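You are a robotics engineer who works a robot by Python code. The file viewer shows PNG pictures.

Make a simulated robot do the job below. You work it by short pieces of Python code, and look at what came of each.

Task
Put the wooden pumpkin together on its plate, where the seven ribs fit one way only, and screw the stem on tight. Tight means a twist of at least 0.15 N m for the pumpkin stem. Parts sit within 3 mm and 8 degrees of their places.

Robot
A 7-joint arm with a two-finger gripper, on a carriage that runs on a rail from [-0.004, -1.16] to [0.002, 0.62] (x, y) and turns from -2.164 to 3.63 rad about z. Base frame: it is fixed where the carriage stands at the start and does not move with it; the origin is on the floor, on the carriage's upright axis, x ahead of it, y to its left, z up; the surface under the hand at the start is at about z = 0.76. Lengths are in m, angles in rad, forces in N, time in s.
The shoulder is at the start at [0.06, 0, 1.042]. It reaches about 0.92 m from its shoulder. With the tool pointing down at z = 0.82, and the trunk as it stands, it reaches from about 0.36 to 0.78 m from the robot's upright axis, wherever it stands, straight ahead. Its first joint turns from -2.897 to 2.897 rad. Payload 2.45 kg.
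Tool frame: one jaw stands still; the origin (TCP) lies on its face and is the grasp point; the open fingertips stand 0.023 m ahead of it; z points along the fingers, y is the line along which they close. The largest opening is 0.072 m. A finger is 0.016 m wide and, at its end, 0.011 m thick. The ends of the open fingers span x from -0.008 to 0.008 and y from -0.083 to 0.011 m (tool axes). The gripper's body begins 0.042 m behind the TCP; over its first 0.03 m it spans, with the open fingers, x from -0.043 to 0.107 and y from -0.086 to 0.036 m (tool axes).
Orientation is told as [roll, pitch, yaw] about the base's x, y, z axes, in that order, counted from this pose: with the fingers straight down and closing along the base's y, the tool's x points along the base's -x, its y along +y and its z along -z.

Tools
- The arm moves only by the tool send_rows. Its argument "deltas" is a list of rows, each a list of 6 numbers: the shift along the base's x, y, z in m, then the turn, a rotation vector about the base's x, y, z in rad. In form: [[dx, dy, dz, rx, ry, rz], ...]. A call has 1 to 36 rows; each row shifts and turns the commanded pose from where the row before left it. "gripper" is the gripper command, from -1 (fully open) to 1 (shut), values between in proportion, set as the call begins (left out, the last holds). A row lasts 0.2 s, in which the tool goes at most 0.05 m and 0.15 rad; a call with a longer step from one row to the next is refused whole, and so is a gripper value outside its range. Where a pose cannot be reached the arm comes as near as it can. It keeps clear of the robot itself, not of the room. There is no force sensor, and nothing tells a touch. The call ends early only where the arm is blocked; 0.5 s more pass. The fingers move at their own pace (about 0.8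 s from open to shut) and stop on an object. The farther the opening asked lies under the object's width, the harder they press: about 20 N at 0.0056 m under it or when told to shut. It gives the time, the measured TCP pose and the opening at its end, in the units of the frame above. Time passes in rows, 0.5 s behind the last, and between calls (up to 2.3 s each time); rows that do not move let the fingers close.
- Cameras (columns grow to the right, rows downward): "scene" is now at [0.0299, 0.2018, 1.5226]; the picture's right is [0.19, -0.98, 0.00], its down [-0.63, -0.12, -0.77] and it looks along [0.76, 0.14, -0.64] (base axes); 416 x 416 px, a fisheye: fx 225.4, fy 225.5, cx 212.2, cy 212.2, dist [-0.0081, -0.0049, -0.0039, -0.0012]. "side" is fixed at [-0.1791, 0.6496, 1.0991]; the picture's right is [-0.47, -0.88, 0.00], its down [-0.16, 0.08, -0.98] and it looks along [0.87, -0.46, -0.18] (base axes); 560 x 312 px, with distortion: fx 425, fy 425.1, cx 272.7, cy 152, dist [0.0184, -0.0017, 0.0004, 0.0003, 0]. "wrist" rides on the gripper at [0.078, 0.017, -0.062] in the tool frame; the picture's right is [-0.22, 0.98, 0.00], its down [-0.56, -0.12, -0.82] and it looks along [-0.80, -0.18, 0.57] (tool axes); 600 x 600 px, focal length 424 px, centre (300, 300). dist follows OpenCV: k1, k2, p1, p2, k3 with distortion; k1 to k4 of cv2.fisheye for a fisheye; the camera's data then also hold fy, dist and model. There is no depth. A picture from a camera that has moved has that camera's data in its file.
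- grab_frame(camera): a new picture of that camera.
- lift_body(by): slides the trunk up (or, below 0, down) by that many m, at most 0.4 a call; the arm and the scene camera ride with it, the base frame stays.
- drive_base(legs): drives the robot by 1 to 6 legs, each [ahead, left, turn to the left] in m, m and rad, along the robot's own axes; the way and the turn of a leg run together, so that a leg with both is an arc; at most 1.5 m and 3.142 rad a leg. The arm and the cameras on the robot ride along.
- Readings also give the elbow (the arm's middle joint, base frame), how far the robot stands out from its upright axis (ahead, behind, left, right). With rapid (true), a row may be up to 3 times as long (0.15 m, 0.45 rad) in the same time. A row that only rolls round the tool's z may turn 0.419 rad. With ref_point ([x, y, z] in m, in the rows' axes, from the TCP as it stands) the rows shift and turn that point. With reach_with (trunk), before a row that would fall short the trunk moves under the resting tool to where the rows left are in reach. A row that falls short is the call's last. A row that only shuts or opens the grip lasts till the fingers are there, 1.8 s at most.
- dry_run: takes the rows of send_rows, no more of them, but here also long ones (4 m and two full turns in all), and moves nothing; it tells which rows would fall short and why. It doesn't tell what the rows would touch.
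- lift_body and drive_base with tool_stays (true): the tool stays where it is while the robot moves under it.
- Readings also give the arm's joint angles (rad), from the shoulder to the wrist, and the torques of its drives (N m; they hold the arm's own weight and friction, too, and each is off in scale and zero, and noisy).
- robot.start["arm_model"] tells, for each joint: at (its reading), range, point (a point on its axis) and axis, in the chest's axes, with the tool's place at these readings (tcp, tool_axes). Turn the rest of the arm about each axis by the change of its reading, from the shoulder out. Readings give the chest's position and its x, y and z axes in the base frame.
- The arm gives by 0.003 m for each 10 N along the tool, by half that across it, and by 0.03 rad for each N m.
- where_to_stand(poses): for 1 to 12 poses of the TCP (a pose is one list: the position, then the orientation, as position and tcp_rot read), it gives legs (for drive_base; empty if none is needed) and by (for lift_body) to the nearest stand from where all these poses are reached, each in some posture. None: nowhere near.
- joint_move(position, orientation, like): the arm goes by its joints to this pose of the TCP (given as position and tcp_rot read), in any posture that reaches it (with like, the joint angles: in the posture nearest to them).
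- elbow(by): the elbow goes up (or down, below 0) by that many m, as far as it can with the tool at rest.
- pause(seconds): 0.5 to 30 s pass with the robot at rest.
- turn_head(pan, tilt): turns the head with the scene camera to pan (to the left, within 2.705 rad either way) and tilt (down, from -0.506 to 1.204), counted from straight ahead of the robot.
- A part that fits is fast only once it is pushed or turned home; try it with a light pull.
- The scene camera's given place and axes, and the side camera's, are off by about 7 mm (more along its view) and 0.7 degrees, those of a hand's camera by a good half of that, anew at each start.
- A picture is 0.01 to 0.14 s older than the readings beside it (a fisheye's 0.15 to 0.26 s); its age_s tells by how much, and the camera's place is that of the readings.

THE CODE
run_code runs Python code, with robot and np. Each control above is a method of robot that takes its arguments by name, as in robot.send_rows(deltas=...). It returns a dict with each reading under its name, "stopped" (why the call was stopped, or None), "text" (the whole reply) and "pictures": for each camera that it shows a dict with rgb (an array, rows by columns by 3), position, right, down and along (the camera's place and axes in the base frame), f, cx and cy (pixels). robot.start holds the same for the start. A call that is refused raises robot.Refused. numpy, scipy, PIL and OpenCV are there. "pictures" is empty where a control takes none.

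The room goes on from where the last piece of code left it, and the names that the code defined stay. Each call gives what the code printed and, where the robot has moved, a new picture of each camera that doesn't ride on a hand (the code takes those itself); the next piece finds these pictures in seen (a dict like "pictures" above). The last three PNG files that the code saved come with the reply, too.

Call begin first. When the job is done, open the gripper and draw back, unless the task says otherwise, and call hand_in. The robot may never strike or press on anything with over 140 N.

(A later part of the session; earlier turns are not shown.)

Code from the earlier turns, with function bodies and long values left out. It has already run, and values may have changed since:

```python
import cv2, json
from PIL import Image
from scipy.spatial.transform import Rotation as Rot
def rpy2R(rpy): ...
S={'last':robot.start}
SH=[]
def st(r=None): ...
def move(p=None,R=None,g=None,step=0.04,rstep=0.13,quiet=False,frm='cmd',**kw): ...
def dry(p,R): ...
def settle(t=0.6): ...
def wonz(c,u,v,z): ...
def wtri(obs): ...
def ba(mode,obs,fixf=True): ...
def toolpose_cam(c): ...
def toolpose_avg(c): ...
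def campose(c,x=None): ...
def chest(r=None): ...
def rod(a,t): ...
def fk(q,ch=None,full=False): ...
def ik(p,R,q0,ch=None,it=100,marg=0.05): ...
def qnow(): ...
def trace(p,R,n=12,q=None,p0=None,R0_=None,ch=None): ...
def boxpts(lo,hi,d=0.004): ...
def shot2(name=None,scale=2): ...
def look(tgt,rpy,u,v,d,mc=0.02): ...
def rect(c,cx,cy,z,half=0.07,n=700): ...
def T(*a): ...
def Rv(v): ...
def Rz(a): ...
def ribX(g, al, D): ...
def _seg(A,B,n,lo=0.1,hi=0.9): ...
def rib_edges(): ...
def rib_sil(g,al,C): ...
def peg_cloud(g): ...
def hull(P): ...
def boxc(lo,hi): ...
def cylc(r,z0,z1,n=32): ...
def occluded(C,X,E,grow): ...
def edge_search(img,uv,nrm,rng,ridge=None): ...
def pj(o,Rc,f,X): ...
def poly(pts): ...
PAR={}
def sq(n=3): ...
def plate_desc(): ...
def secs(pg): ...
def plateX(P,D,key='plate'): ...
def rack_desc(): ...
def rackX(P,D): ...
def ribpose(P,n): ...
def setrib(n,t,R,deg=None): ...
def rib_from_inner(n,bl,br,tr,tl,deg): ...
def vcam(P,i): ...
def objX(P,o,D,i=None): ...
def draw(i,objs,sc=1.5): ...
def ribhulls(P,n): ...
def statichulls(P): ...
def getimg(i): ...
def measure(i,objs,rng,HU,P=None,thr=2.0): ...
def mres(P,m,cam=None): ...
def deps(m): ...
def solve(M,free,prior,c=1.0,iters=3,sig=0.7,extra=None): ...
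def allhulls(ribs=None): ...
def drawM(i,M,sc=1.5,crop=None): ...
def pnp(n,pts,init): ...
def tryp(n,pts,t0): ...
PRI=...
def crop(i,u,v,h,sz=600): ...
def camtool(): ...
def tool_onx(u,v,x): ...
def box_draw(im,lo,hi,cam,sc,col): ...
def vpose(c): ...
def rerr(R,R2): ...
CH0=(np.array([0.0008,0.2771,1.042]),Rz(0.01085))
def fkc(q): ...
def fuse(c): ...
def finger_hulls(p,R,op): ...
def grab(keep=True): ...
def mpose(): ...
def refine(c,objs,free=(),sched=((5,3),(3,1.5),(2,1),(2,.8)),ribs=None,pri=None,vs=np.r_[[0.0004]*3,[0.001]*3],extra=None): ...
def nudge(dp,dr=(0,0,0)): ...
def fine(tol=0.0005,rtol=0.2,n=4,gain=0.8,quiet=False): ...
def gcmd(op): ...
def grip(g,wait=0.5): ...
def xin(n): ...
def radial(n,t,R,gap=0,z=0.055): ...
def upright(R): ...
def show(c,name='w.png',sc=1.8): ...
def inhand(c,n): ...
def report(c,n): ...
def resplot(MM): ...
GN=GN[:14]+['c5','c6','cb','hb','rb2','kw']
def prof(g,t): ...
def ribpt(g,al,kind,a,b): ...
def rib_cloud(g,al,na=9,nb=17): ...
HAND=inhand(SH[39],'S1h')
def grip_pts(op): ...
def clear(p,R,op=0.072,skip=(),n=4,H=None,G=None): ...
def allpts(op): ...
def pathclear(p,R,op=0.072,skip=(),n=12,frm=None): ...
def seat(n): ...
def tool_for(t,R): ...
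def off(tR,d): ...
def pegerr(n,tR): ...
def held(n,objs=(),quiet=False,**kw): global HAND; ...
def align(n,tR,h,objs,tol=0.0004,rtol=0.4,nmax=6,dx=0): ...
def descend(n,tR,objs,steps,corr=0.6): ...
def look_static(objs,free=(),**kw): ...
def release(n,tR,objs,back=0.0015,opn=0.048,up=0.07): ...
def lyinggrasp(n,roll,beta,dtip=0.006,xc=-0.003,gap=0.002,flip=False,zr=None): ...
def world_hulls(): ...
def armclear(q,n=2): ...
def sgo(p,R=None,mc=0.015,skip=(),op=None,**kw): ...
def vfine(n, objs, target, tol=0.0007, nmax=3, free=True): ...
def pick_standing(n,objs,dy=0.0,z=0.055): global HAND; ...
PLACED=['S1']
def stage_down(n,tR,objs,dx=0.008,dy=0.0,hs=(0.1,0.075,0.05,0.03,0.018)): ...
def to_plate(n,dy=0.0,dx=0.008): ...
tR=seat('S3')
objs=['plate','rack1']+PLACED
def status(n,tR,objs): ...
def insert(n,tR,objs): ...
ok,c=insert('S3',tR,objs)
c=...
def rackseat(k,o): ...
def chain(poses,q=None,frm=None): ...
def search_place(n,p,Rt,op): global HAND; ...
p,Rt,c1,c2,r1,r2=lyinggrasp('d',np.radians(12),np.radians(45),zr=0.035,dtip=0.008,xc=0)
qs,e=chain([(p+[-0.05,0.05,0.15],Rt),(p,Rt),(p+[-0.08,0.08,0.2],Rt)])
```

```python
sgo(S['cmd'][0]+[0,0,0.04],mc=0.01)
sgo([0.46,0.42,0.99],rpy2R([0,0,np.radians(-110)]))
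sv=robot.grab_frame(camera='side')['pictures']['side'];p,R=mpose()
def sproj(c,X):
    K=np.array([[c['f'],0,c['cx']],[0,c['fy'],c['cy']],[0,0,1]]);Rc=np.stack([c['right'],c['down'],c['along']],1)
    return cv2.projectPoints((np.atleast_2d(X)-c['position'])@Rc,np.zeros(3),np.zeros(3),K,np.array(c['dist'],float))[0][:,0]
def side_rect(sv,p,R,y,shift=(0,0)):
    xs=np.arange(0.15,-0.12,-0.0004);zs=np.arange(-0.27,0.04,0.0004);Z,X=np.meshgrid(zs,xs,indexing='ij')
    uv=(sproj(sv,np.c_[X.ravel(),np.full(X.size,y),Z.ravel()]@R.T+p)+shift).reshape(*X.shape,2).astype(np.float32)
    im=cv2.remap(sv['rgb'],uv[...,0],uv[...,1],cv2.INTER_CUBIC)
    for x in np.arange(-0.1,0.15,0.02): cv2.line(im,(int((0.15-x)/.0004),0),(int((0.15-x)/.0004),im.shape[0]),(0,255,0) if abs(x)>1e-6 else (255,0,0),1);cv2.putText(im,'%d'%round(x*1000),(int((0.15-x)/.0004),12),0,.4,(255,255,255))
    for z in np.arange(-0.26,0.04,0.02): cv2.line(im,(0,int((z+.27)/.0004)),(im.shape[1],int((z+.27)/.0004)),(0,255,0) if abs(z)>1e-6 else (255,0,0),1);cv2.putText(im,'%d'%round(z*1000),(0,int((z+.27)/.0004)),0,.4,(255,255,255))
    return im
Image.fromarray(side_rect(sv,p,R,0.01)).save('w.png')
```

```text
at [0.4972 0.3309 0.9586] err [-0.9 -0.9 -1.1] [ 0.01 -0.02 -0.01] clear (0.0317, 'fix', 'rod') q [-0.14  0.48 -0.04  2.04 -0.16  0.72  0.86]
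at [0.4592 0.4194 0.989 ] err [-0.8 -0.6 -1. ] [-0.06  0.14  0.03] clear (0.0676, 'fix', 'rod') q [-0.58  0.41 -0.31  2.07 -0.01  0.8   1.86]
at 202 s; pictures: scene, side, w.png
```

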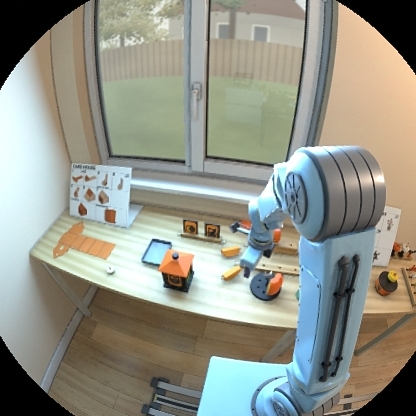

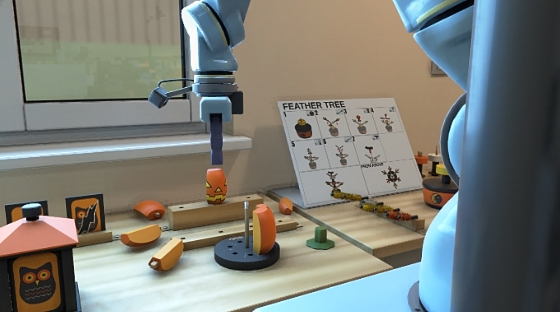

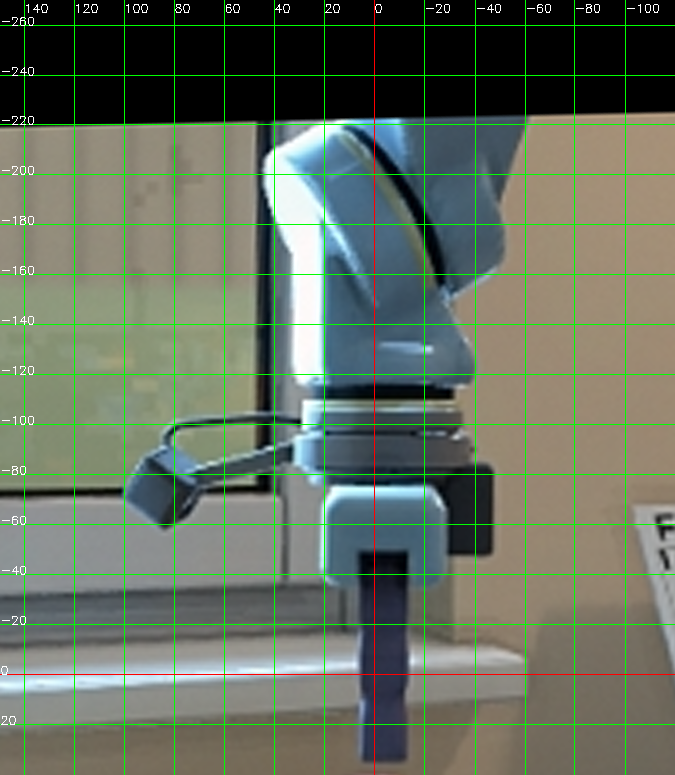

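```python
def grip_pts(op):
    tip=lambda y0,s:np.vstack([boxpts([-.008,0,.012],[.008,.0115,.023],.003),boxpts([-.008,0,-.042],[.008,.0145,.012],.003)])*[1,s,1]+[0,y0,0]
    cp=np.array([(0.083,-0.054),(0.109,-0.068),(0.109,-0.08),(0.092,-0.104),(0.03,-0.11),(0.03,-0.088),(0.07,-0.07),(0.083,-0.054)])
    cp=np.vstack([a+(b-a)*np.linspace(0,1,5)[:,None] for a,b in zip(cp[:-1],cp[1:])])
    cam=np.vstack([np.c_[cp[:,0],np.full(len(cp),y),cp[:,1]] for y in np.linspace(-.004,.042,7)])
    wr=np.vstack([cylc(r,z,z-0.008,20) for z,r in[(-.082,.04),(-.098,.04),(-.114,.041),(-.13,.043),(-.146,.05),(-.162,.055),(-.178,.058),(-.194,.058)]])
    return dict(fix=tip(0,1),mov=tip(-op,-1),body=np.vstack([boxpts([-.025,-.086,-.083],[.025,.036,-.042],.005),boxpts([-.044,-.04,-.09],[-.023,.036,-.046],.006)]),cam=cam,wrist=wr)
for roll,beta in[(8,45),(12,45),(15,45),(12,40),(12,50)]:
    p,Rt,c1,c2,r1,r2=lyinggrasp('d',np.radians(roll),np.radians(beta),zr=0.035,dtip=0.007,xc=-0.001)
    print(roll,beta,'c2',np.round(c2*1000,1),clear(p,Rt,0.05,skip=('d',),n=6))
p,Rt,c1,c2,r1,r2=lyinggrasp('d',np.radians(12),np.radians(45),zr=0.035,dtip=0.007,xc=-0.001)
qs,e=chain([(p+[-0.05,0.05,0.15],Rt),(p,Rt),(p+[-0.08,0.08,0.2],Rt)]);print(e,np.round(qs,2))
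for k,o,pp,Rp,cl in search_place('d',p,Rt,0.05):
    q2,e=chain([(pp+[0,0,0.15],Rp),(pp,Rp)],qs[-1],(p+[-0.08,0.08,0.2],Rt));print(k,o,'toolz',np.round(Rp[:,2],2),cl,'ik',round(e,4),np.round(q2[-1],2),armclear(q2[-1],1))
t,R=ribpose(PAR,'d');keep=HAND;HAND=(Rt.T@(t-p),Rt.T@R);S['held']='d'
pp,Rp=tool_for(*seat('d'));print('plate',np.round(Rp[:,2],2),clear(pp,Rp,0.045,skip=(('rib','plate'),),n=6));S['held']=None
```

```text
8 45 c2 [ -4.3 -37.1  19.3] [(0.0016, 'body', 'rack2'), (0.0037, 'fix', 'table'), (0.007, 'fix', 'table2'), (0.0088, 'fix', 'sheet'), (0.0088, 'mov', 'table'), (0.0172, 'mov', 'tab3')]
12 45 c2 [ -4.8 -36.8  19.7] [(0.0032, 'fix', 'table'), (0.0069, 'fix', 'table2'), (0.007, 'body', 'rack2'), (0.0089, 'fix', 'sheet'), (0.0123, 'mov', 'table'), (0.0172, 'body', 'table')]
15 45 c2 [ -5.3 -36.5  20.2] [(0.0029, 'fix', 'table'), (0.0068, 'fix', 'table2'), (0.0089, 'fix', 'sheet'), (0.0107, 'body', 'rack2'), (0.0148, 'mov', 'table'), (0.0151, 'body', 'table')]
12 40 c2 [ -5.1 -36.8  19.4] [(0.0027, 'body', 'rack2'), (0.0036, 'fix', 'table'), (0.0068, 'fix', 'table2'), (0.0088, 'fix', 'sheet'), (0.0108, 'body', 'table'), (0.0123, 'mov', 'table')]
12 50 c2 [ -4.4 -36.8  20.1] [(0.0029, 'fix', 'table'), (0.0069, 'fix', 'table2'), (0.0087, 'fix', 'sheet'), (0.011, 'body', 'rack2'), (0.0123, 'mov', 'table'), (0.0199, 'mov', 'tab3')]
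9.033564611841836e-06 [[ 0.53  0.78  0.56  1.97  1.04 -0.68  2.71]
 [ 0.57  1.18  0.53  1.69  0.79 -0.73  2.76]
 [ 0.5   0.62  0.57  2.07  1.17 -0.66  2.68]]
plate [-0.1  -0.7  -0.71] [(-0.0015, 'cam', 'a'), (0.0009, 'rib', 'S3'), (0.0037, 'fix', 'rod'), (0.0044, 'fix', 'S3'), (0.005, 'rib', 'table'), (0.0146, 'mov', 'S3')]
at 202 s; pictures: none, as the robot has not moved
```

```python
def search_place(n,p,Rt,op,mc=0.006):
    global HAND
    t,R=ribpose(PAR,n);keep=HAND,S['held'];HAND=(Rt.T@(t-p),Rt.T@R);S['held']=n;out=[]
    for k in range(4):
        for o in range(4):
            pp,Rp=tool_for(*rackseat(k,o));cl=clear(pp,Rp,op,skip=(('rib','rack1'),('rib','table')),n=2)
            if cl[0][0]>mc: out.append((k,o,pp,Rp,cl))
    HAND,S['held']=keep;return out
p,Rt,c1,c2,r1,r2=lyinggrasp('d',np.radians(14),np.radians(45),zr=0.035,dtip=0.0075,xc=-0.0005)
print(c2,clear(p,Rt,0.05,skip=('d',),n=6))
qs,e=chain([(p+[-0.05,0.05,0.15],Rt),(p,Rt),(p+[-0.08,0.08,0.2],Rt)]);print(e,np.round(qs,2))
for k,o,pp,Rp,cl in search_place('d',p,Rt,0.05):
    q2,e=chain([(pp+[0,0,0.15],Rp),(pp,Rp)],qs[-1],(p+[-0.08,0.08,0.2],Rt));print(k,o,'toolz',np.round(Rp[:,2],2),cl,'ik',round(e,4),np.round(q2[-1],2),armclear(q2[-1],1))
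print(dry(p+[-0.05,0.05,0.15],Rt))
```

```text
[-0.0046 -0.0366  0.0194] [(0.0025, 'fix', 'table'), (0.0065, 'fix', 'table2'), (0.0089, 'body', 'rack2'), (0.009, 'fix', 'sheet'), (0.0133, 'mov', 'table'), (0.0151, 'body', 'table')]
9.318701358077953e-06 [[ 0.61  0.81  0.65  1.98  1.03 -0.72  2.71]
 [ 0.62  1.21  0.61  1.69  0.78 -0.76  2.73]
 [ 0.59  0.65  0.68  2.08  1.15 -0.7   2.69]]
0 2 toolz [ 0.03 -0.71 -0.71] [(0.0114, 'body', 'S1'), (0.0166, 'cam', 'rack1')] ik 0.0 [ 0.24  1.15  0.61  1.59  2.18 -1.64 -0.  ] [(0.0395, 'arm', 'rod')]
1 0 toolz [-0.03  0.71 -0.71] [(0.0236, 'fix', 'rack1'), (0.0284, 'cam', 'rack1')] ik 0.0 [ 0.95  1.63  1.39  1.6   2.57 -1.19  2.24] [(0.0709, 'arm', 'robot')]
1 2 toolz [ 0.03 -0.71 -0.71] [(0.015, 'body', 'S1'), (0.0166, 'cam', 'rack1')] ik 0.0 [ 0.11  1.18  0.63  1.52  2.28 -1.72  0.06] [(0.0607, 'arm', 'rod')]
2 0 toolz [-0.03  0.71 -0.71] [(0.0166, 'cam', 'rack1'), (0.0189, 'body', 'S2')] ik 0.0 [ 0.82  1.54  1.29  1.65  2.58 -0.96  2.22] [(0.0727, 'arm', 'S3')]
3 0 toolz [-0.03  0.71 -0.71] [(0.0123, 'rib', 'tab1'), (0.0166, 'cam', 'rack1')] ik 0.0 [ 0.66  1.47  1.2   1.66  2.6  -0.77  2.22] [(0.0384, 'arm', 'rod')]
3 2 toolz [ 0.03 -0.71 -0.71] [(0.0078, 'cam', 'b'), (0.0081, 'mov', 'a')] ik 0.0 [-0.16  1.28  0.67  1.23  2.5  -1.95  0.16] [(0.0474, 'arm', 'roof')]
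3 3 toolz [ 0.71  0.03 -0.71] [(0.0123, 'rib', 'tab1'), (0.0152, 'fix', 'a')] ik 0.1088 [-0.2   0.95  0.04  2.17  2.81  1.01  2.95] [(0.0048, 'arm', 'rod')]
every row is in reach
at 202 s; pictures: scene, side
```

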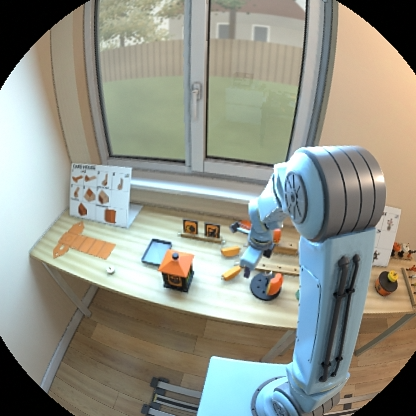

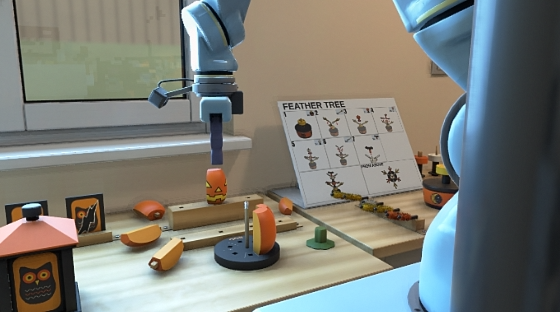

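```python
def dryseq(poses,frm=None):
    pc,Rc=frm or S['cmd'];rows=[]
    for p,R in poses:
        dp=np.array(p)-pc;rv=Rot.from_matrix(R@Rc.T).as_rotvec();rows+=[[float(x) for x in list(dp/2)+list(rv/2)]]*2;pc,Rc=np.array(p),R
    return robot.dry_run(deltas=rows)['text']
Y=lambda d,pitch=0:rpy2R([0,np.radians(pitch),np.radians(d)])
pd,Rd=p,Rt
t,R=ribpose(PAR,'d');HAND=(Rd.T@(t-pd),Rd.T@R);pp,Rp=tool_for(*rackseat(1,0))
route=[([0.55,0.3,1.0],Y(0)),([0.58,0.24,1.0],Y(90)),([0.6,0.22,0.98],Y(148)),(pd+[-0.07,0.05,0.16],Rd),(pd,Rd),(pd+[-0.07,0.05,0.16],Rd),([0.6,0.24,0.98],Y(148)),([0.6,0.24,0.98],Y(90)),(pp+[0,0,0.12],Rp),(pp,Rp)]
qs,e=chain(route);print(e);print(np.round(qs,2));print([armclear(q,1) for q in qs])
print(dryseq(route))
```

```text
8.77532016127984e-06
[[ 0.09  0.51  0.16  1.83 -0.36  0.94 -0.11]
 [ 0.44  0.62  0.52  1.72 -0.66  1.06 -1.61]
 [ 0.57  0.75  0.71  1.65 -0.87  1.13 -2.54]
 [ 0.46  0.69  0.42  2.05 -2.58  0.6  -0.51]
 [ 0.5   1.14  0.41  1.69 -2.81  0.66 -0.53]
 [ 0.48  0.7   0.45  2.05 -2.57  0.61 -0.54]
 [ 0.52  0.73  0.68  1.65 -0.85  1.11 -2.51]
 [ 0.39  0.68  0.47  1.65 -0.66  1.05 -1.62]
 [ 0.79  1.02  0.9   1.62 -0.24  1.05 -2.06]
 [ 0.75  1.23  0.82  1.6  -0.27  0.88 -2.1 ]]
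[[(0.2531, 'arm', 'rod')], [(0.2382, 'arm', 'sheet')], [(0.2111, 'arm', 'sheet')], [(0.1375, 'arm', 'rod')], [(0.0617, 'arm', 'stem')], [(0.1375, 'arm', 'rod')], [(0.2111, 'arm', 'sheet')], [(0.2111, 'arm', 'sheet')], [(0.1544, 'arm', 'rod')], [(0.0983, 'arm', 'feathers')]]
every row is in reach
at 202 s; pictures: scene, side
```

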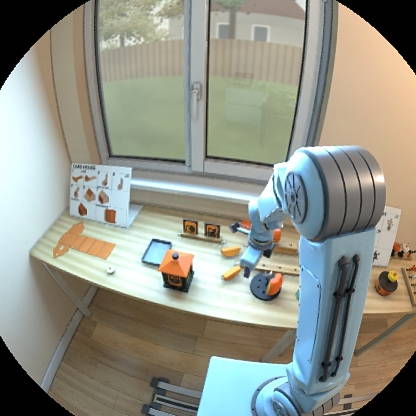

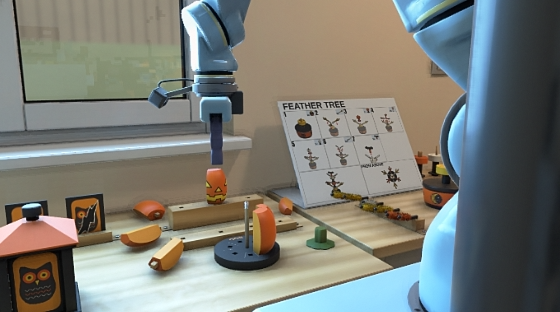

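```python
for p,R in route[:4]: sgo(p,R,rstep=0.1)
print(dryseq([(pd,Rd)]))
sgo(pd+[-0.02,0.02,0.07],Rd,step=0.02);fine(tol=0.001,n=2)
c=look_static(['d','rack1','S2'],['d']);print(c['fit'],ribpose(PAR,'d')[0],(vpose(c)[0]-c['fp'])*1000);show(c);st()
```

```text
at [0.5492 0.3    0.9984] err [-0.8 -0.  -1.6] [-0.05  0.18  0.03] clear (0.0962, 'fix', 'rod') q [ 0.07  0.51  0.15  1.83 -0.35  0.94 -0.12]
at [0.5794 0.238  1.0003] err [-0.6 -2.   0.3] [-0.18  0.04  0.16] clear (0.1054, 'fix', 'rod') q [ 0.44  0.62  0.52  1.71 -0.66  1.07 -1.61]
at [0.6006 0.2191 0.9789] err [ 0.6 -0.9 -1.1] [-0.08 -0.07  0.06] clear (0.096, 'fix', 'rod') q [ 0.56  0.74  0.69  1.64 -0.86  1.12 -2.55]
at [0.6329 0.1757 0.9403] err [ 0.1 -2.2 -1.2] [-0.08  0.14 -0.11] clear (0.0644, 'body', 'rod') q [ 0.46  0.7   0.42  2.04 -2.57  0.6  -0.53]
every row is in reach
at [0.6814 0.1468 0.8486] err [-1.3 -1.2 -2.9] [-0.06  0.11 -0.12] clear (0.0306, 'body', 'sheet') q [ 0.47  0.96  0.4   1.84 -2.72  0.64 -0.52]
fine 1 err mm [ 0.53 -0.16  0.32] [-0.06  0.11 -0.07]
{'d': (65, 1.0)} [0.7336 0.0913 0.7586] [ 0.0001 -0.      0.0002]
t 220.8 p [0.6838, 0.1472, 0.8518] rpy [-0.337, 0.757, 2.348] open 0.0474 q [0.468, 0.956, 0.4, 1.831, -2.705, 0.628, -0.524] tq [-0.43, -22.52, 2.05, -4.82, -0.2, 0.35, 0.05]
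at 221 s; pictures: scene, side, w.png
```

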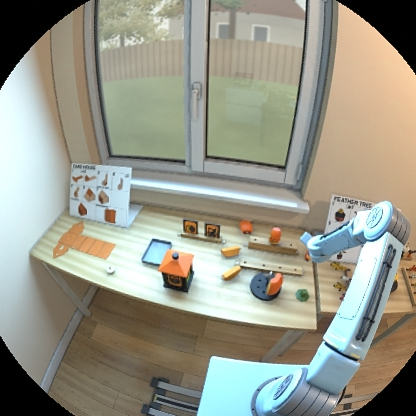

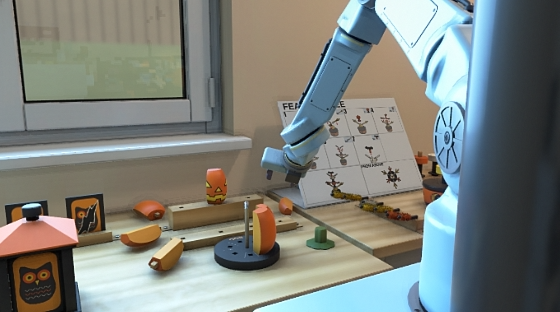

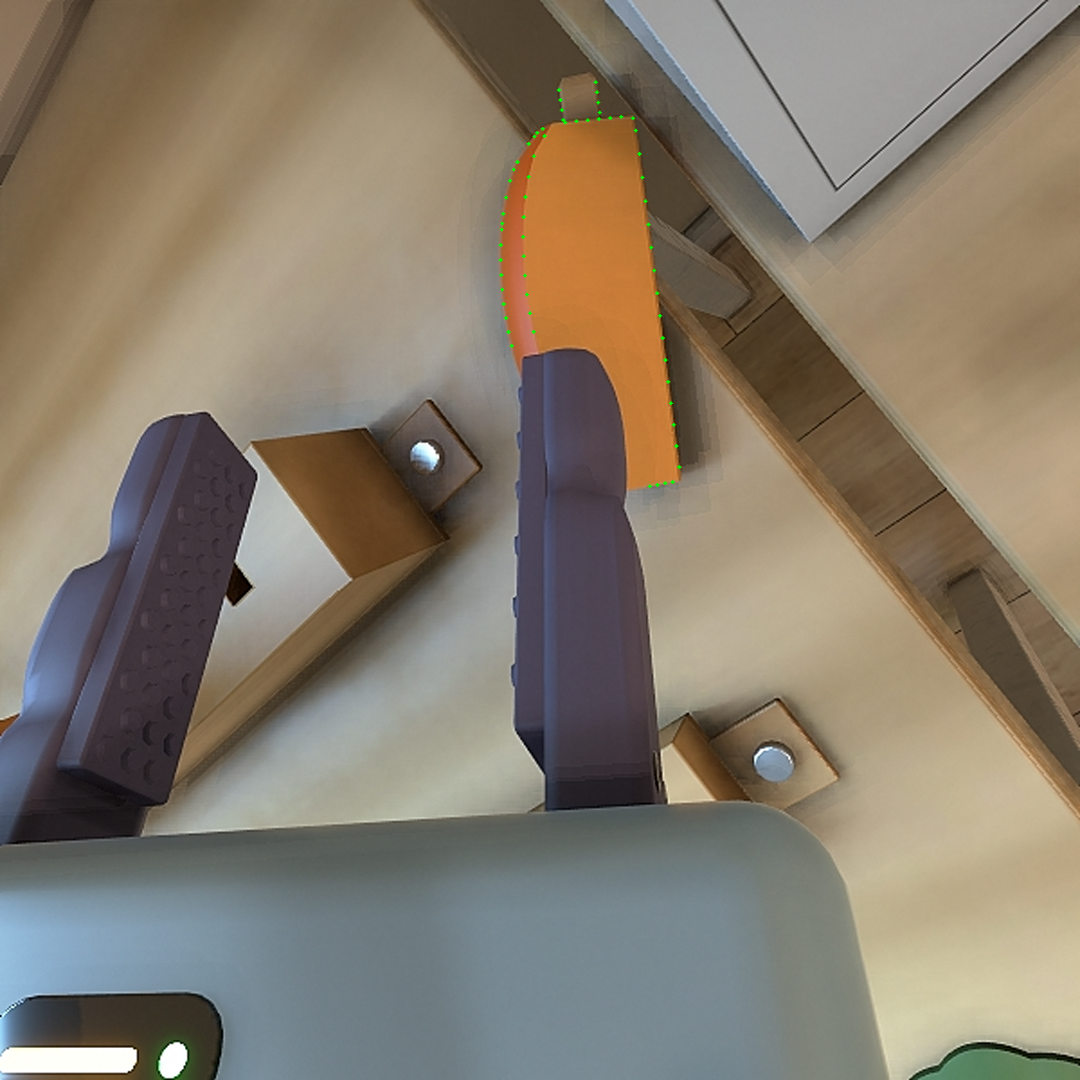

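```python
print('rack2 corners',wonz(c,252/1.8,441/1.8,0.8041),wonz(c,352/1.8,579/1.8,0.8041),'hole',wonz(c,234/1.8,582/1.8,0.8041))
def tgd(gap,up):
    p,Rt=lyinggrasp('d',np.radians(14),np.radians(45),zr=0.035,dtip=0.0075,xc=-0.0005,gap=gap)[:2]
    u=(Rt[:,0]-Rt[:,2])/np.sqrt(2);return p+u*up,Rt
sgo(*tgd(0.004,0.035),mc=0.008,step=0.01)
c=vfine('d',['rack1'],lambda:tgd(0.004,0.035),tol=0.001,nmax=2)
sgo(*tgd(0.004,0.005),mc=0.002,step=0.005)
c=vfine('d',['rack1'],lambda:tgd(0.002,0.003),tol=0.001,nmax=2)
print(clear(*vpose(c),0.0474,n=6));show(c);st()
```

```text
rack2 corners [0.7452 0.2129 0.8041] [0.7056 0.2136 0.8041] hole [0.7254 0.2429 0.8041]
Traceback (most recent call last):
  File "code51", line 5, in <module>
    sgo(*tgd(0.004,0.035),mc=0.008,step=0.01)
    ~~~^^^^^^^^^^^^^^^^^^^^^^^^^^^^^^^^^^^^^^
  File "code41", line 18, in sgo
    cl=pathclear(p,R,op,skip); assert cl[0]>=mc,cl
                                      ^^^^^^^^^
AssertionError: (0.005, 'fix', 'sheet')
at 221 s; pictures: none, as the robot has not moved
```

```python
def tgd(gap,up,back=0):
    p,Rt=lyinggrasp('d',np.radians(14),np.radians(45),zr=0.035,dtip=0.0075,xc=-0.0005,gap=gap)[:2]
    u=(Rt[:,0]-Rt[:,2])/np.sqrt(2);return p+u*up-Rt[:,2]*back,Rt
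sgo(*tgd(0.004,0.005,0.04),mc=0.008,step=0.01)
c=vfine('d',['rack1'],lambda:tgd(0.004,0.005,0.04),tol=0.001,nmax=2)
sgo(*tgd(0.004,0.005),mc=0.002,step=0.005)
c=vfine('d',['rack1'],lambda:tgd(0.002,0.003),tol=0.001,nmax=2)
print(clear(*vpose(c),0.0474,n=6));show(c);st()
```

```text
at [0.6731 0.1356 0.8148] err [0.2 0.5 2.4] [-0.15  0.05 -0.01] clear (0.0227, 'fix', 'd') q [ 0.51  1.04  0.41  1.84 -2.85  0.72 -0.49]
 tool err (tool axes) [-0.47 -1.18 -1.98] [-0.69 -0.82 -0.31] {'d': (94, 0.98)}
 tool err (tool axes) [0.65 0.17 0.23] [ 0.04 -0.2   0.17] {'d': (94, 0.98)}
at [0.7018 0.1248 0.7864] err [ 0.2 -0.3  0.4] [ 0.03 -0.2   0.25] clear (0.0039, 'fix', 'd') q [ 0.5   1.13  0.4   1.7  -2.82  0.64 -0.51]
 tool err (tool axes) [ 2.03  2.35 -0.99] [0.24 0.14 0.4 ] {'d': (88, 0.94)}
 tool err (tool axes) [-0.46  0.83 -0.21] [-0.12 -0.51 -0.45] {'d': (85, 0.87)}
 tool err (tool axes) [-0.59 -0.02 -0.24] [0.08 0.53 0.4 ] {'d': (86, 0.9)}
[(0.002, 'fix', 'd'), (0.005, 'fix', 'table'), (0.0087, 'fix', 'table2'), (0.0093, 'fix', 'sheet'), (0.0108, 'mov', 'd'), (0.0122, 'body', 'rack2')]
t 228.6 p [0.702, 0.1278, 0.7852] rpy [-0.332, 0.753, 2.355] open 0.0474 q [0.483, 1.127, 0.391, 1.693, -2.801, 0.637, -0.513] tq [-0.39, -24.24, 3.22, -4.79, -0.33, 0.25, 0.04]
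at 229 s; pictures: scene, side, w.png
```

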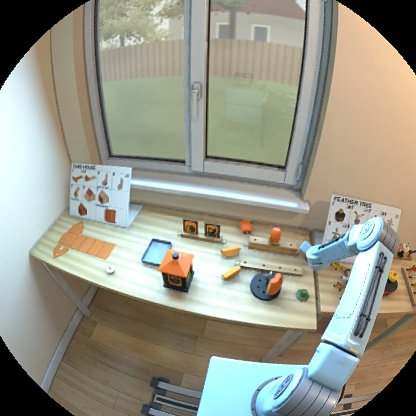

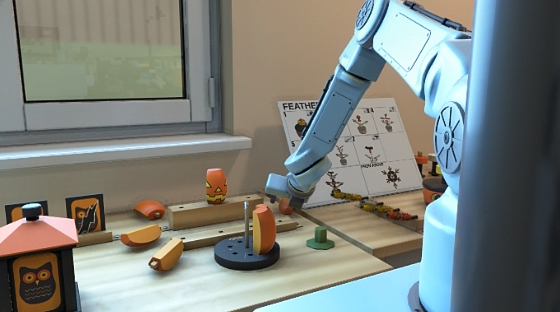

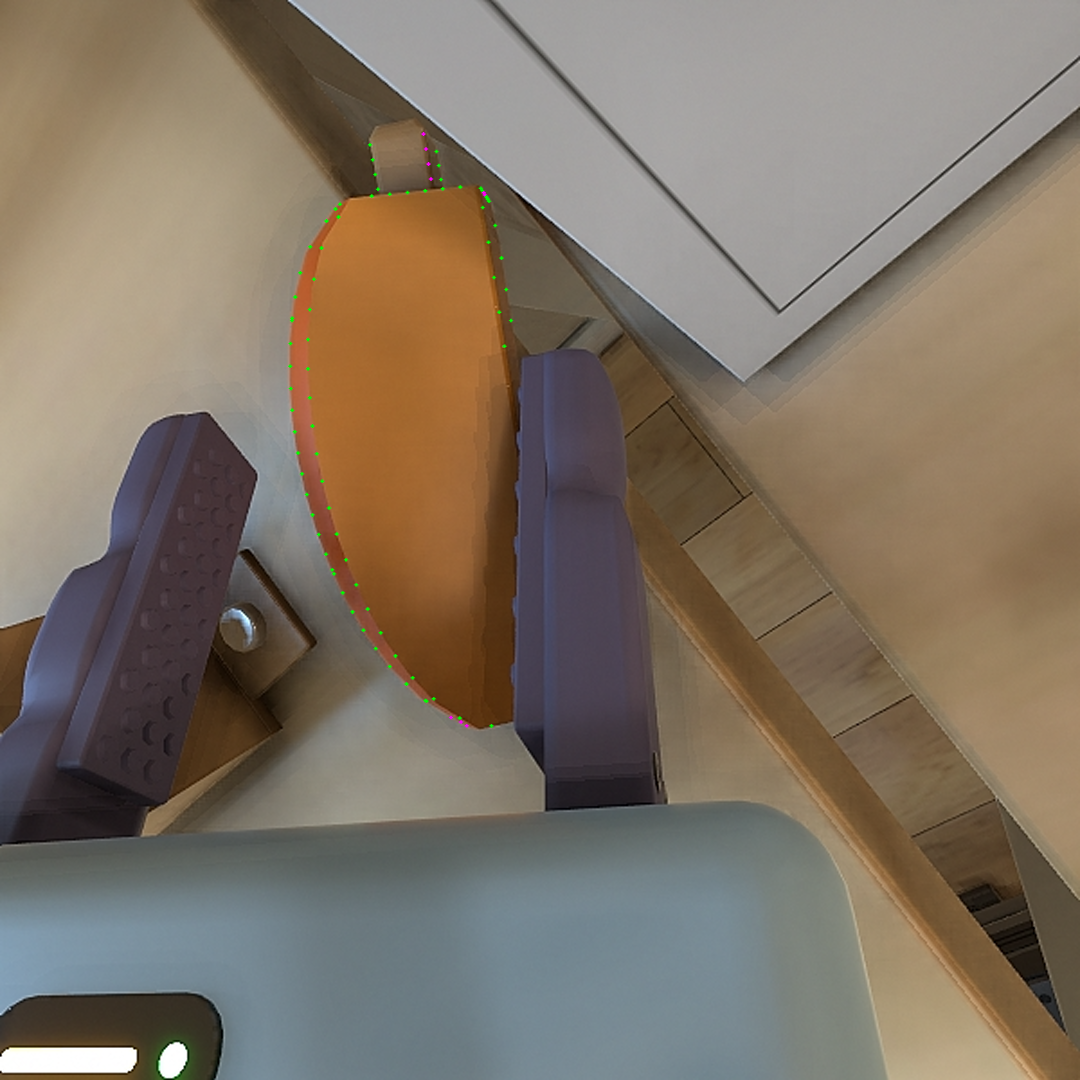

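```python
PAR['d']=np.r_[[0.7336,0.0912,0.7585],Rot.from_matrix(np.c_[[0.5048,0.8124,0.292],np.cross([-0.8493,0.5279,-0.0003],[0.5048,0.8124,0.292]),[-0.8493,0.5279,-0.0003]]).as_rotvec()]
c=vfine('d',[],lambda:tgd(0.0008,0.0),tol=0.0008,nmax=2,free=False)
print(clear(*vpose(c),0.0474,n=4))
grip(gcmd(0.040));grip(1)
HAND=inhand(c,'d');S['held']='d';c=held('d',sched=((8,4),(5,3),(3,1.5),(2,1)))
move(S['cmd'][0]+[-0.005,0.006,0.02],step=0.004,quiet=True);settle()
c=held('d',sched=((8,4),(5,3),(3,1.5),(2,1)));show(c);st();print(ribpose(PAR,'d'))
```

```text
tool err (tool axes) [ 1.37  1.11 -2.37] [-0.02  0.39  0.19] {'d': (85, 0.94)}
 tool err (tool axes) [-0.04  0.76 -0.94] [-0.    0.35  0.19] {'d': (85, 0.94)}
 tool err (tool axes) [1.15 0.39 0.29] [ 0.07 -0.11 -0.32] {'d': (83, 0.92)}
[(0.0012, 'fix', 'd'), (0.0029, 'fix', 'table'), (0.007, 'fix', 'table2'), (0.0089, 'body', 'rack2')]
opening 0.0395
opening 0.033
d tcp in rib mm [ 22.48 -19.98  47.1 ] xin 22.37 rot vs radial [ 2.14 41.05  3.61] peg tip in tool [ 24.3  -13.02  57.02] {'d': (75, 0.89)}
d tcp in rib mm [ 22.65 -20.27  47.45] xin 22.37 rot vs radial [ 2.58 40.4   4.6 ] peg tip in tool [ 23.83 -13.32  57.58] {'d': (76, 0.89)}
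t 235.0 p [0.7001, 0.1318, 0.8021] rpy [-0.343, 0.756, 2.34] open 0.033 q [0.478, 1.086, 0.394, 1.73, -2.782, 0.646, -0.51] tq [-1.15, -23.44, 2.88, -4.68, -0.35, 0.43, 0.05]
(array([0.7304, 0.0977, 0.7716]), array([[ 0.4963,  0.107 , -0.8615],
       [ 0.803 ,  0.3206,  0.5024],
       [ 0.33  , -0.9411,  0.0732]]))
at 235 s; pictures: scene, side, w.png
```

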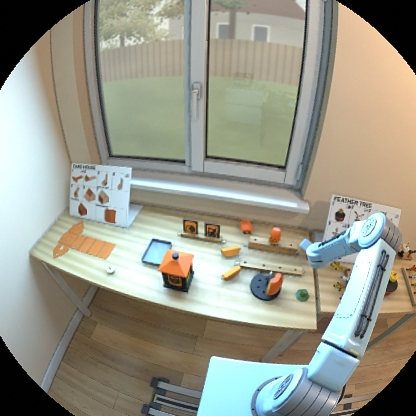

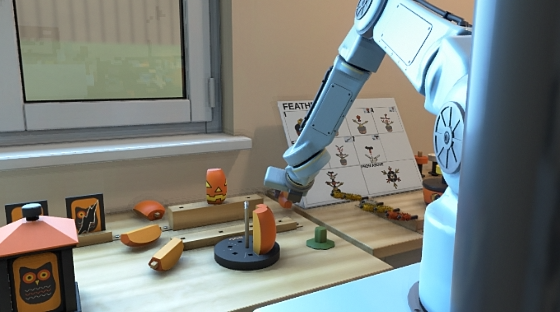

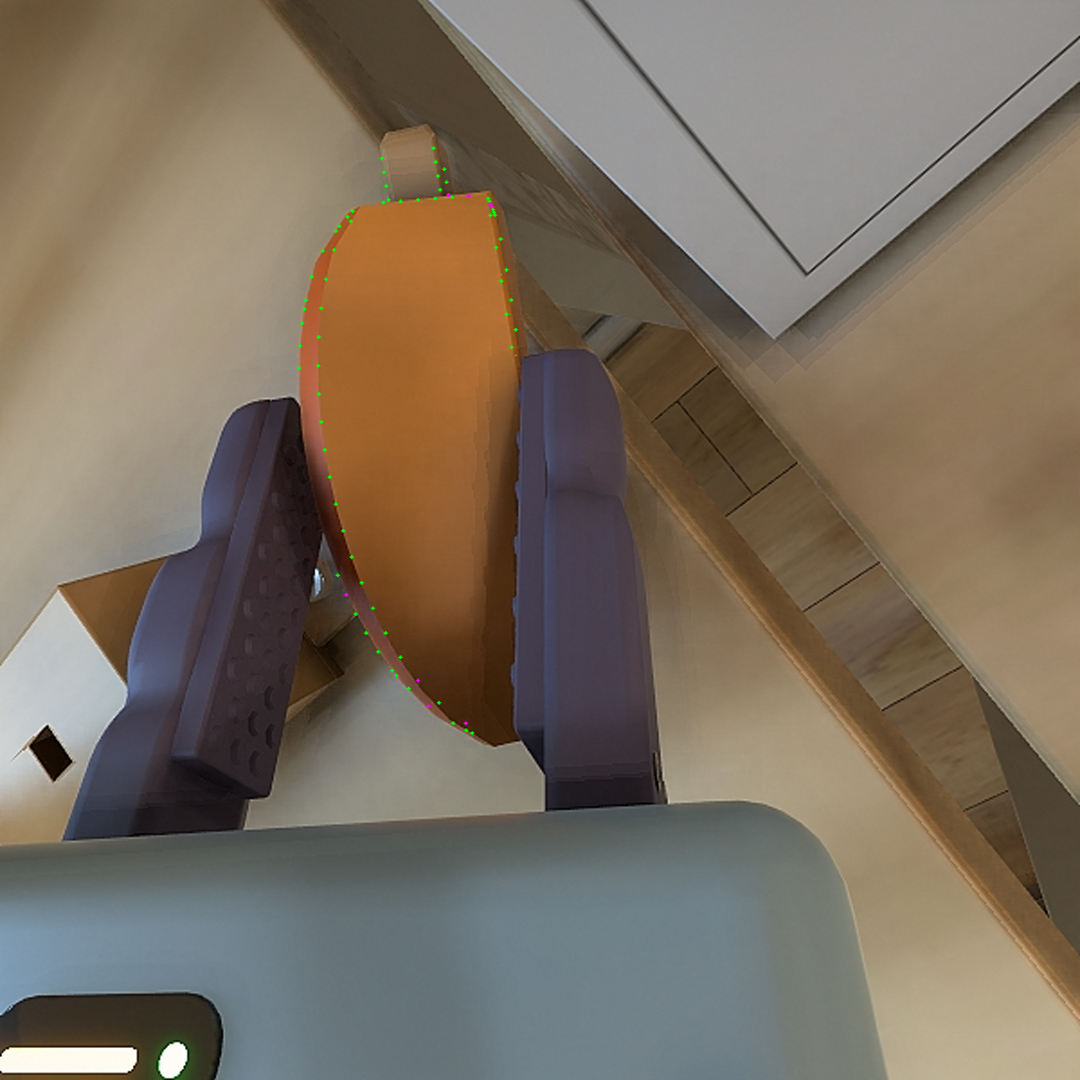

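```python
def score(c,n):
    HU=allhulls();HU['fing']=finger_hulls(*vpose(c),c['op']);M=measure(c['id'],[n],2,HU,thr=0.0001)
    if not M: return 0
    r=mres(PAR,M[0]);return float((np.exp(-r**2/(2*0.5**2))*np.minimum(1,M[0]['w']*2)).sum())
def multifit(c,n,N=14,sp=0.001,sr=3,seed=0,inh=True):
    global HAND
    rg=np.random.default_rng(seed);t0,R0_=ribpose(PAR,n);cen=np.array([0.038,0,0.036]);res=[];i=c['id']
    PRI[n]=(None,np.r_[[0.002]*3,[0.05]*3]);HU0=allhulls();HU0['fing']=finger_hulls(*vpose(c),c['op'])
    for k in range(N):
        R=R0_@Rv(rg.normal(size=3)*np.radians(sr)*(k>0));t=t0+R0_@cen-R@cen+rg.normal(size=3)*sp*(k>0);setrib(n,t,R)
        for rng,c_ in((12,8),(8,5),(5,3),(3,1.5),(2,1),(2,.8)):
            HU0[n]=ribhulls(PAR,n);M=measure(i,[n],rng,HU0);solve(M,[n],PRI,c=c_,iters=2)
        res.append((score(c,n),PAR[n].copy()))
    res.sort(key=lambda a:-a[0]);PAR[n]=res[0][1];tb,Rb=ribpose(PAR,n)
    for s,x in res[:5]: print(round(s,1),np.round((x[:3]+Rv(x[3:])@[.033,0,-.012]-tb-Rb@[.033,0,-.012])*1000,1),rerr(Rv(x[3:]),Rb))
    c['M']=[m for m in c.get('M',[]) if m['o']!=n];HU0[n]=ribhulls(PAR,n);c['M']+=measure(i,[n],2,HU0)
    if inh: HAND=inhand(c,n);report(c,n)
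sgo(pd+[-0.07,0.05,0.16],Rd,mc=0.003,step=0.02)
c=held('d');multifit(c,'d');show(c)
```

```text
at [0.6324 0.1789 0.9432] err [-0.3  0.9  1.7] [ 0.09 -0.13  0.23] clear (0.0184, 'rib', 'sheet') q [ 0.46  0.69  0.43  2.05 -2.58  0.59 -0.52]
d tcp in rib mm [ 22.57 -20.05  46.46] xin 22.37 rot vs radial [ 2.03 42.28  3.89] peg tip in tool [ 25.1  -12.75  56.06] {'d': (74, 0.88)}
69.7 [ 0. -0. -0.] [0. 0. 0.]
69.7 [-0. -0.  0.] [ 0.01 -0.05 -0.03]
69.7 [-0. -0.  0.] [ 0.01 -0.05 -0.06]
69.7 [ 0. -0. -0.] [-0.01  0.01 -0.04]
69.6 [ 0. -0. -0.] [-0.03 -0.   -0.07]
d tcp in rib mm [ 23.3  -17.95  44.41] xin 22.37 rot vs radial [ 1.28 45.56  3.1 ] peg tip in tool [ 28.14 -11.05  51.88] {'d': (74, 0.88)}
at 238 s; pictures: scene, side, w.png
```

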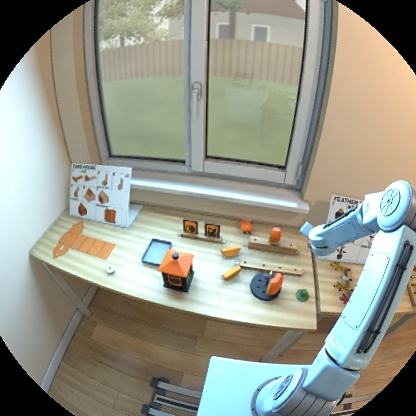

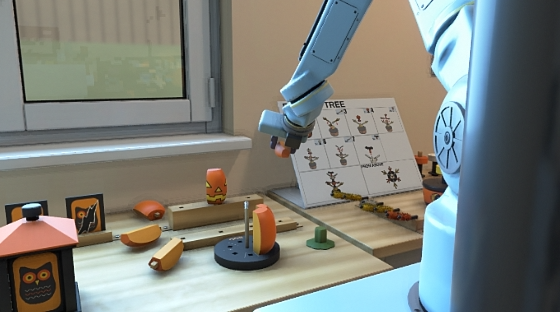

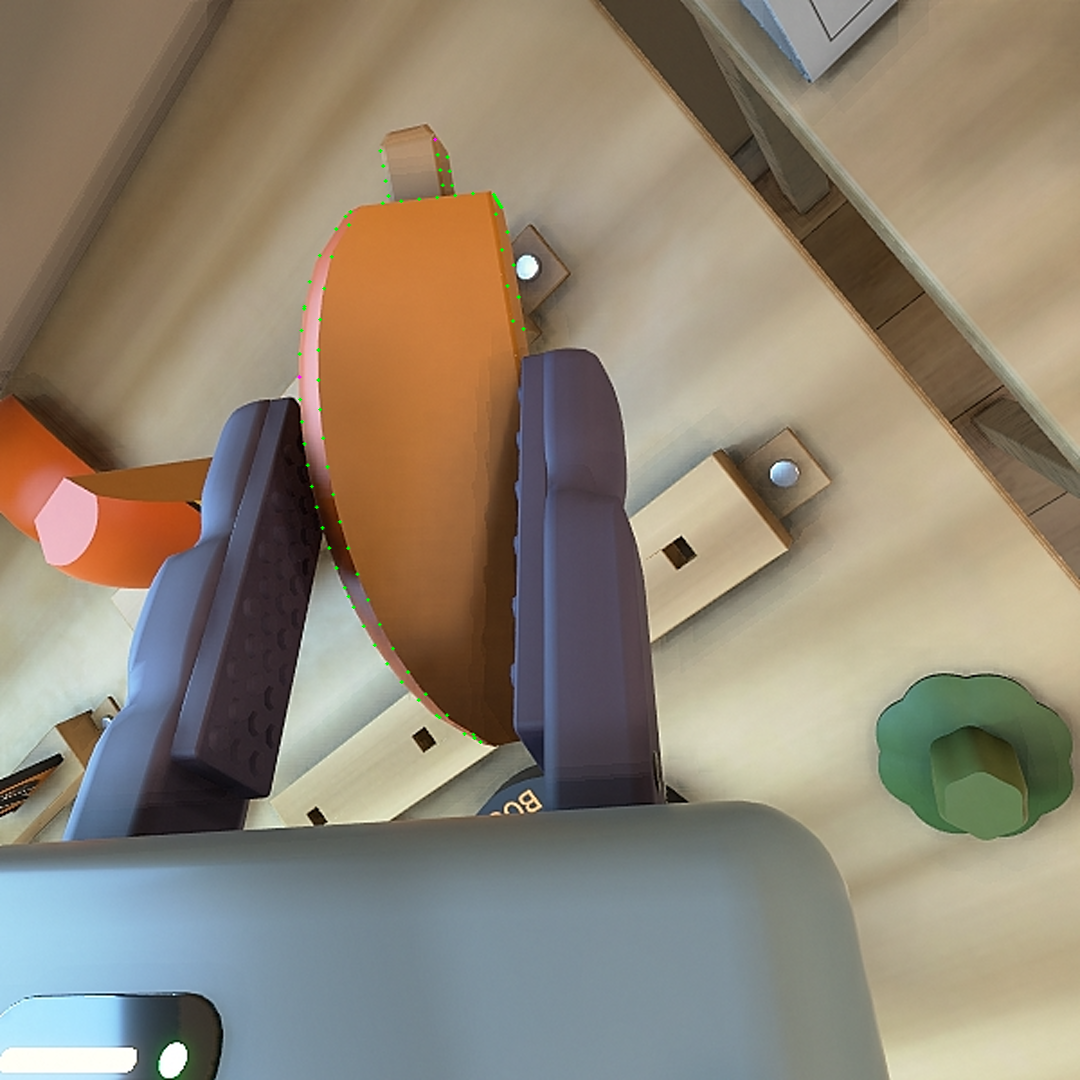

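```python
GN=GN[:20]+['pc','ph'];PAR['g']=np.r_[PAR['g'][:20],0.0013,0.002]
def ribX(g,al,D):
    X=ribpt(g,al,0,D[:,1],D[:,2])*D[:,:1]+ribpt(g,al,1,D[:,1],D[:,2])*(1-D[:,:1])
    tip=D[:,6]>1.5;hs=g[9]/2-g[20]*tip
    Pg=np.stack([g[8]+D[:,3]*hs,D[:,4]*hs,np.where(tip,-g[10],-D[:,5]*(g[10]-g[21]))],-1)
    return np.where(D[:,6:7]>0,Pg,X)
def peg_cloud(g): return np.array([[g[8]+a*(g[9]/2-s),b*(g[9]/2-s),z] for a in(-1,1) for b in(-1,1) for s,z in((0,0),(0,g[21]-g[10]),(g[20],-g[10]))])
def rib_edges():
    L=[]
    for s in(-1,1):
        L+=[_seg([0,s,0,0,0,0,0],[0,s,1,0,0,0,0],20,.04,.96),_seg([1,s,0,0,0,0,0],[1,s,1,0,0,0,0],26,.02,.98)]
        for b in(0,1): L+=[_seg([0,s,b,0,0,0,0],[1,s,b,0,0,0,0],10,.1,.92)]
    for b in(0,1): L+=[_seg([0,-1,b,0,0,0,0],[0,1,b,0,0,0,0],9,.12,.88),_seg([1,-1,b,0,0,0,0],[1,1,b,0,0,0,0],12,.07,.93)]
    cs=[(-1,-1),(1,-1),(1,1),(-1,1)]
    for k,(sx,sy) in enumerate(cs):
        L+=[_seg([0,0,0,sx,sy,0,1],[0,0,0,sx,sy,1,1],6,.15,.85),_seg([0,0,0,sx,sy,1,2],[0,0,0,*cs[(k+1)%4],1,2],4,.25,.75)]
    return np.vstack([l[0] for l in L]),np.vstack([l[1] for l in L])
RE0,RE1=rib_edges()
def finger_hulls(p,R,op):
    return [hull(boxc([-.0078,0.0008,-.05],[.0078,.014,.023])@R.T+p),hull(boxc([-.0078,-op-.015,-.05],[.0078,-op-.001,.023])@R.T+p)]
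# refit the peg from the survey views (lying ribs a, b, c, d as they lay)
dheld=PAR['d'].copy()
DLY=np.r_[[0.7336,0.0912,0.7585],Rot.from_matrix(np.c_[[0.5048,0.8124,0.292],np.cross([-0.8493,0.5279,-0.0003],[0.5048,0.8124,0.292]),[-0.8493,0.5279,-0.0003]]).as_rotvec()];PAR['d']=DLY.copy()
dviews=[i for i in range(len(SH)-12,len(SH)-3) if SH[i].get('op',0)>0.045 and 'd' in SH[i].get('fit',{})];print(dviews)
pg=np.full(22,1e-6);pg[[8,9,10,20,21]]=[0.0005,0.0005,0.002,0.001,0.001]
PJ={'g':(PAR['g'].copy(),pg),'d':(None,np.r_[[0.002]*3,[0.05]*3])}
for i in dviews: PJ['v%d'%i]=(np.zeros(6),np.r_[[0.0004]*3,[0.001]*3])
for rng,c_ in[(5,3),(3,1.5),(2,1),(2,.8)]:
    HU=allhulls(['a','b','c','d','S2']);M=[]
    for i in[2,3,4,5,8,9,10,13,14,15,16,19,20]: M+=measure(i,['a','b','d'] if i>2 else ['b'],rng,HU)
    for i in[13,18,21]: M+=measure(i,['c'],rng,HU)
    for i in dviews: M+=measure(i,['d'],rng,dict(HU,fing=finger_hulls(*vpose(SH[i]),SH[i]['op'])))
    solve(M,list(PJ),PJ,c=c_,iters=2)
print(dict(zip(GN,np.round(PAR['g']*1000,2).tolist())));print(ribpose(PAR,'d'))
report(SH[dviews[-1]],'d')
PAR['d']=dheld;multifit(c,'d',N=8);show(c)
```

```text
[96, 97, 98, 99, 100, 101, 102, 103, 104]
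{'H': 78.07, 'ri': 23.21, 'rb': 41.68, 'rm': 51.77, 'rt': 36.24, 'c3': 0.91, 'c4': 3.53, 'gap': 0.64, 'rp': 33.32, 'ps': 7.85, 'pl': 11.02, 'k1': 4.68, 'k2': 2.2, 'k3': 0.84, 'c5': 0.92, 'c6': 3.99, 'cb': 0.98, 'hb': 5.87, 'rb2': 0.97, 'kw': 0.01, 'pc': 0.91, 'ph': 2.0}
(array([0.7336, 0.0912, 0.7587]), array([[ 0.5049,  0.1527, -0.8496],
       [ 0.8125,  0.2483,  0.5275],
       [ 0.2915, -0.9566,  0.0013]]))
d tcp in rib mm [ 21.81 -18.04  44.62] xin 22.37 rot vs radial [ 1.4  44.76  2.57] peg tip in tool [ 26.75 -12.69  51.74] {'d': (83, 0.92)}
91.9 [-0.  0. -0.] [0. 0. 0.]
91.9 [-0. -0.  0.] [ 0.   -0.01 -0.  ]
91.9 [ 0.  0. -0.] [ 0.01  0.   -0.01]
91.9 [ 0.  0. -0.] [ 0.01  0.   -0.01]
91.9 [-0. -0.  0.] [ 0.   -0.01 -0.  ]
d tcp in rib mm [ 23.37 -17.68  44.55] xin 22.37 rot vs radial [ 1.38 45.11  2.78] peg tip in tool [ 27.27 -11.06  51.33] {'d': (74, 0.88)}
at 238 s; pictures: w.png
```

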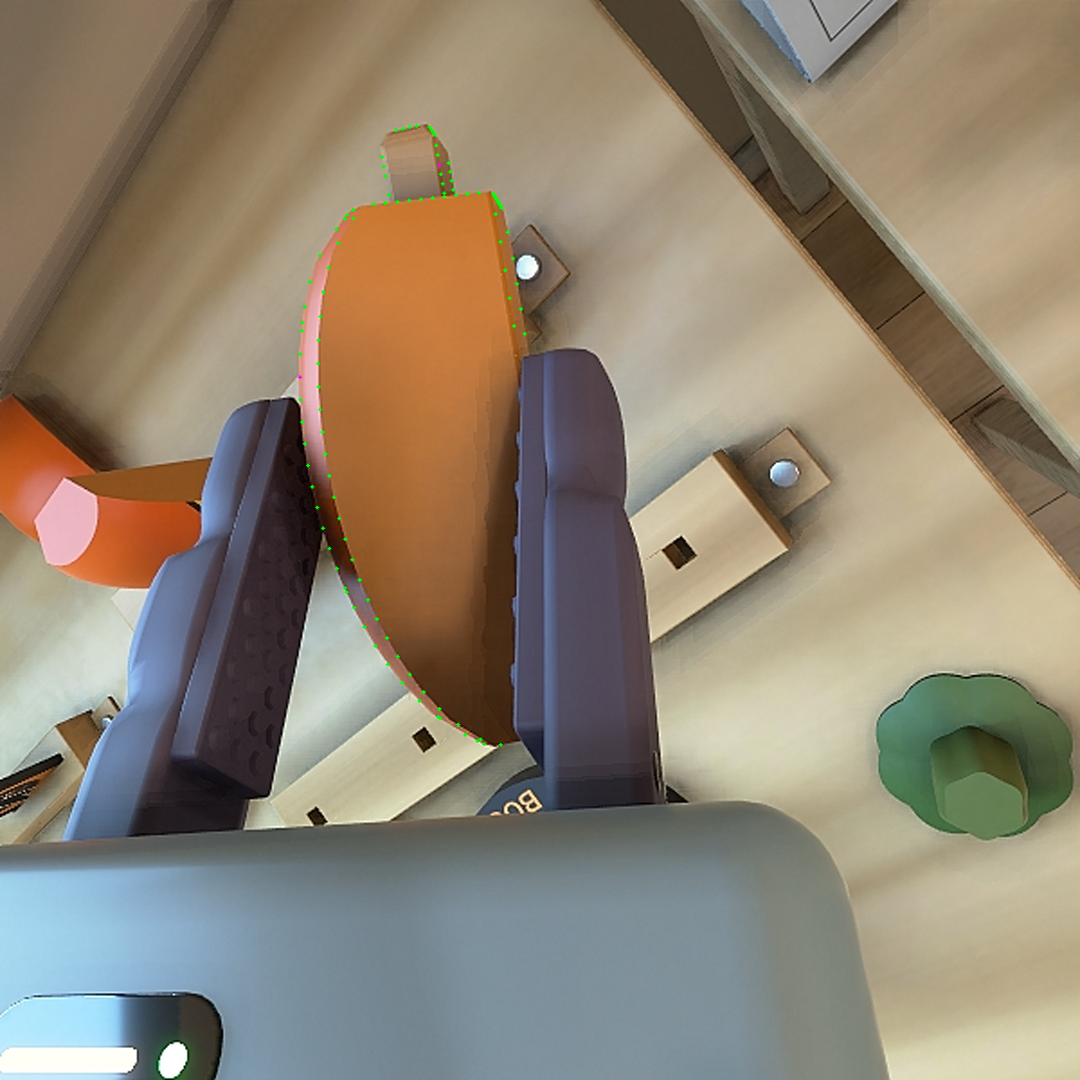

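```python
tR=rackseat(1,0);pp,Rp=tool_for(*tR)
sgo([0.6,0.24,0.99],Y(148),rstep=0.08);sgo([0.6,0.24,0.99],Y(90),rstep=0.08)
sgo(pp+[0,0,0.13],Rp,rstep=0.08);print(dryseq([(pp,Rp)]))
sgo(pp+[0,0,0.04],Rp,step=0.015);fine(tol=0.001,n=2)
c,e,er=status('d',tR,['rack1','plate','S1','S3']);print((vpose(c)[0]-c['fp'])*1000,c['fit']);show(c)
```

```text
at [0.6003 0.2399 0.9911] err [ 0.3 -0.1  1.1] [ 0.13 -0.2   0.15] clear (0.062, 'body', 'rod') q [ 0.51  0.71  0.67  1.64 -0.82  1.13 -2.55]
at [0.6004 0.2394 0.9898] err [ 0.4 -0.6 -0.2] [ 0.17 -0.22  0.  ] clear (0.0717, 'rib', 'S3') q [ 0.38  0.66  0.44  1.64 -0.62  1.06 -1.65]
at [0.6007 0.2704 0.952 ] err [-0.1 -0.6  0.4] [ 0.04 -0.09 -0.03] clear (0.0668, 'rib', 'rod') q [ 0.77  1.    0.87  1.61 -0.2   1.08 -2.1 ]
every row is in reach
at [0.6023 0.2706 0.8612] err [ 1.6 -0.4 -0.3] [-0.01 -0.19 -0.04] clear (0.0289, 'rib', 'rack1') q [ 0.74  1.16  0.81  1.6  -0.22  0.94 -2.12]
fine 1 err mm [ 0.03  0.47 -0.32] [ 0.   -0.18 -0.03]
peg [-0.  -0.3 39.5] rot [ 0.3 -0.2  0.1] tcp [ 23.4 -17.6  44.8] op 0.033 fit (112, 1.0) (48, 1.0) tq2 -22.14
[-0.2425 -0.9661 -0.0061] {'d': (112, 1.0), 'rack1': (41, 0.95), 'plate': (48, 1.0), 'S1': (37, 1.0)}
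at 251 s; pictures: scene, side, w.png
```

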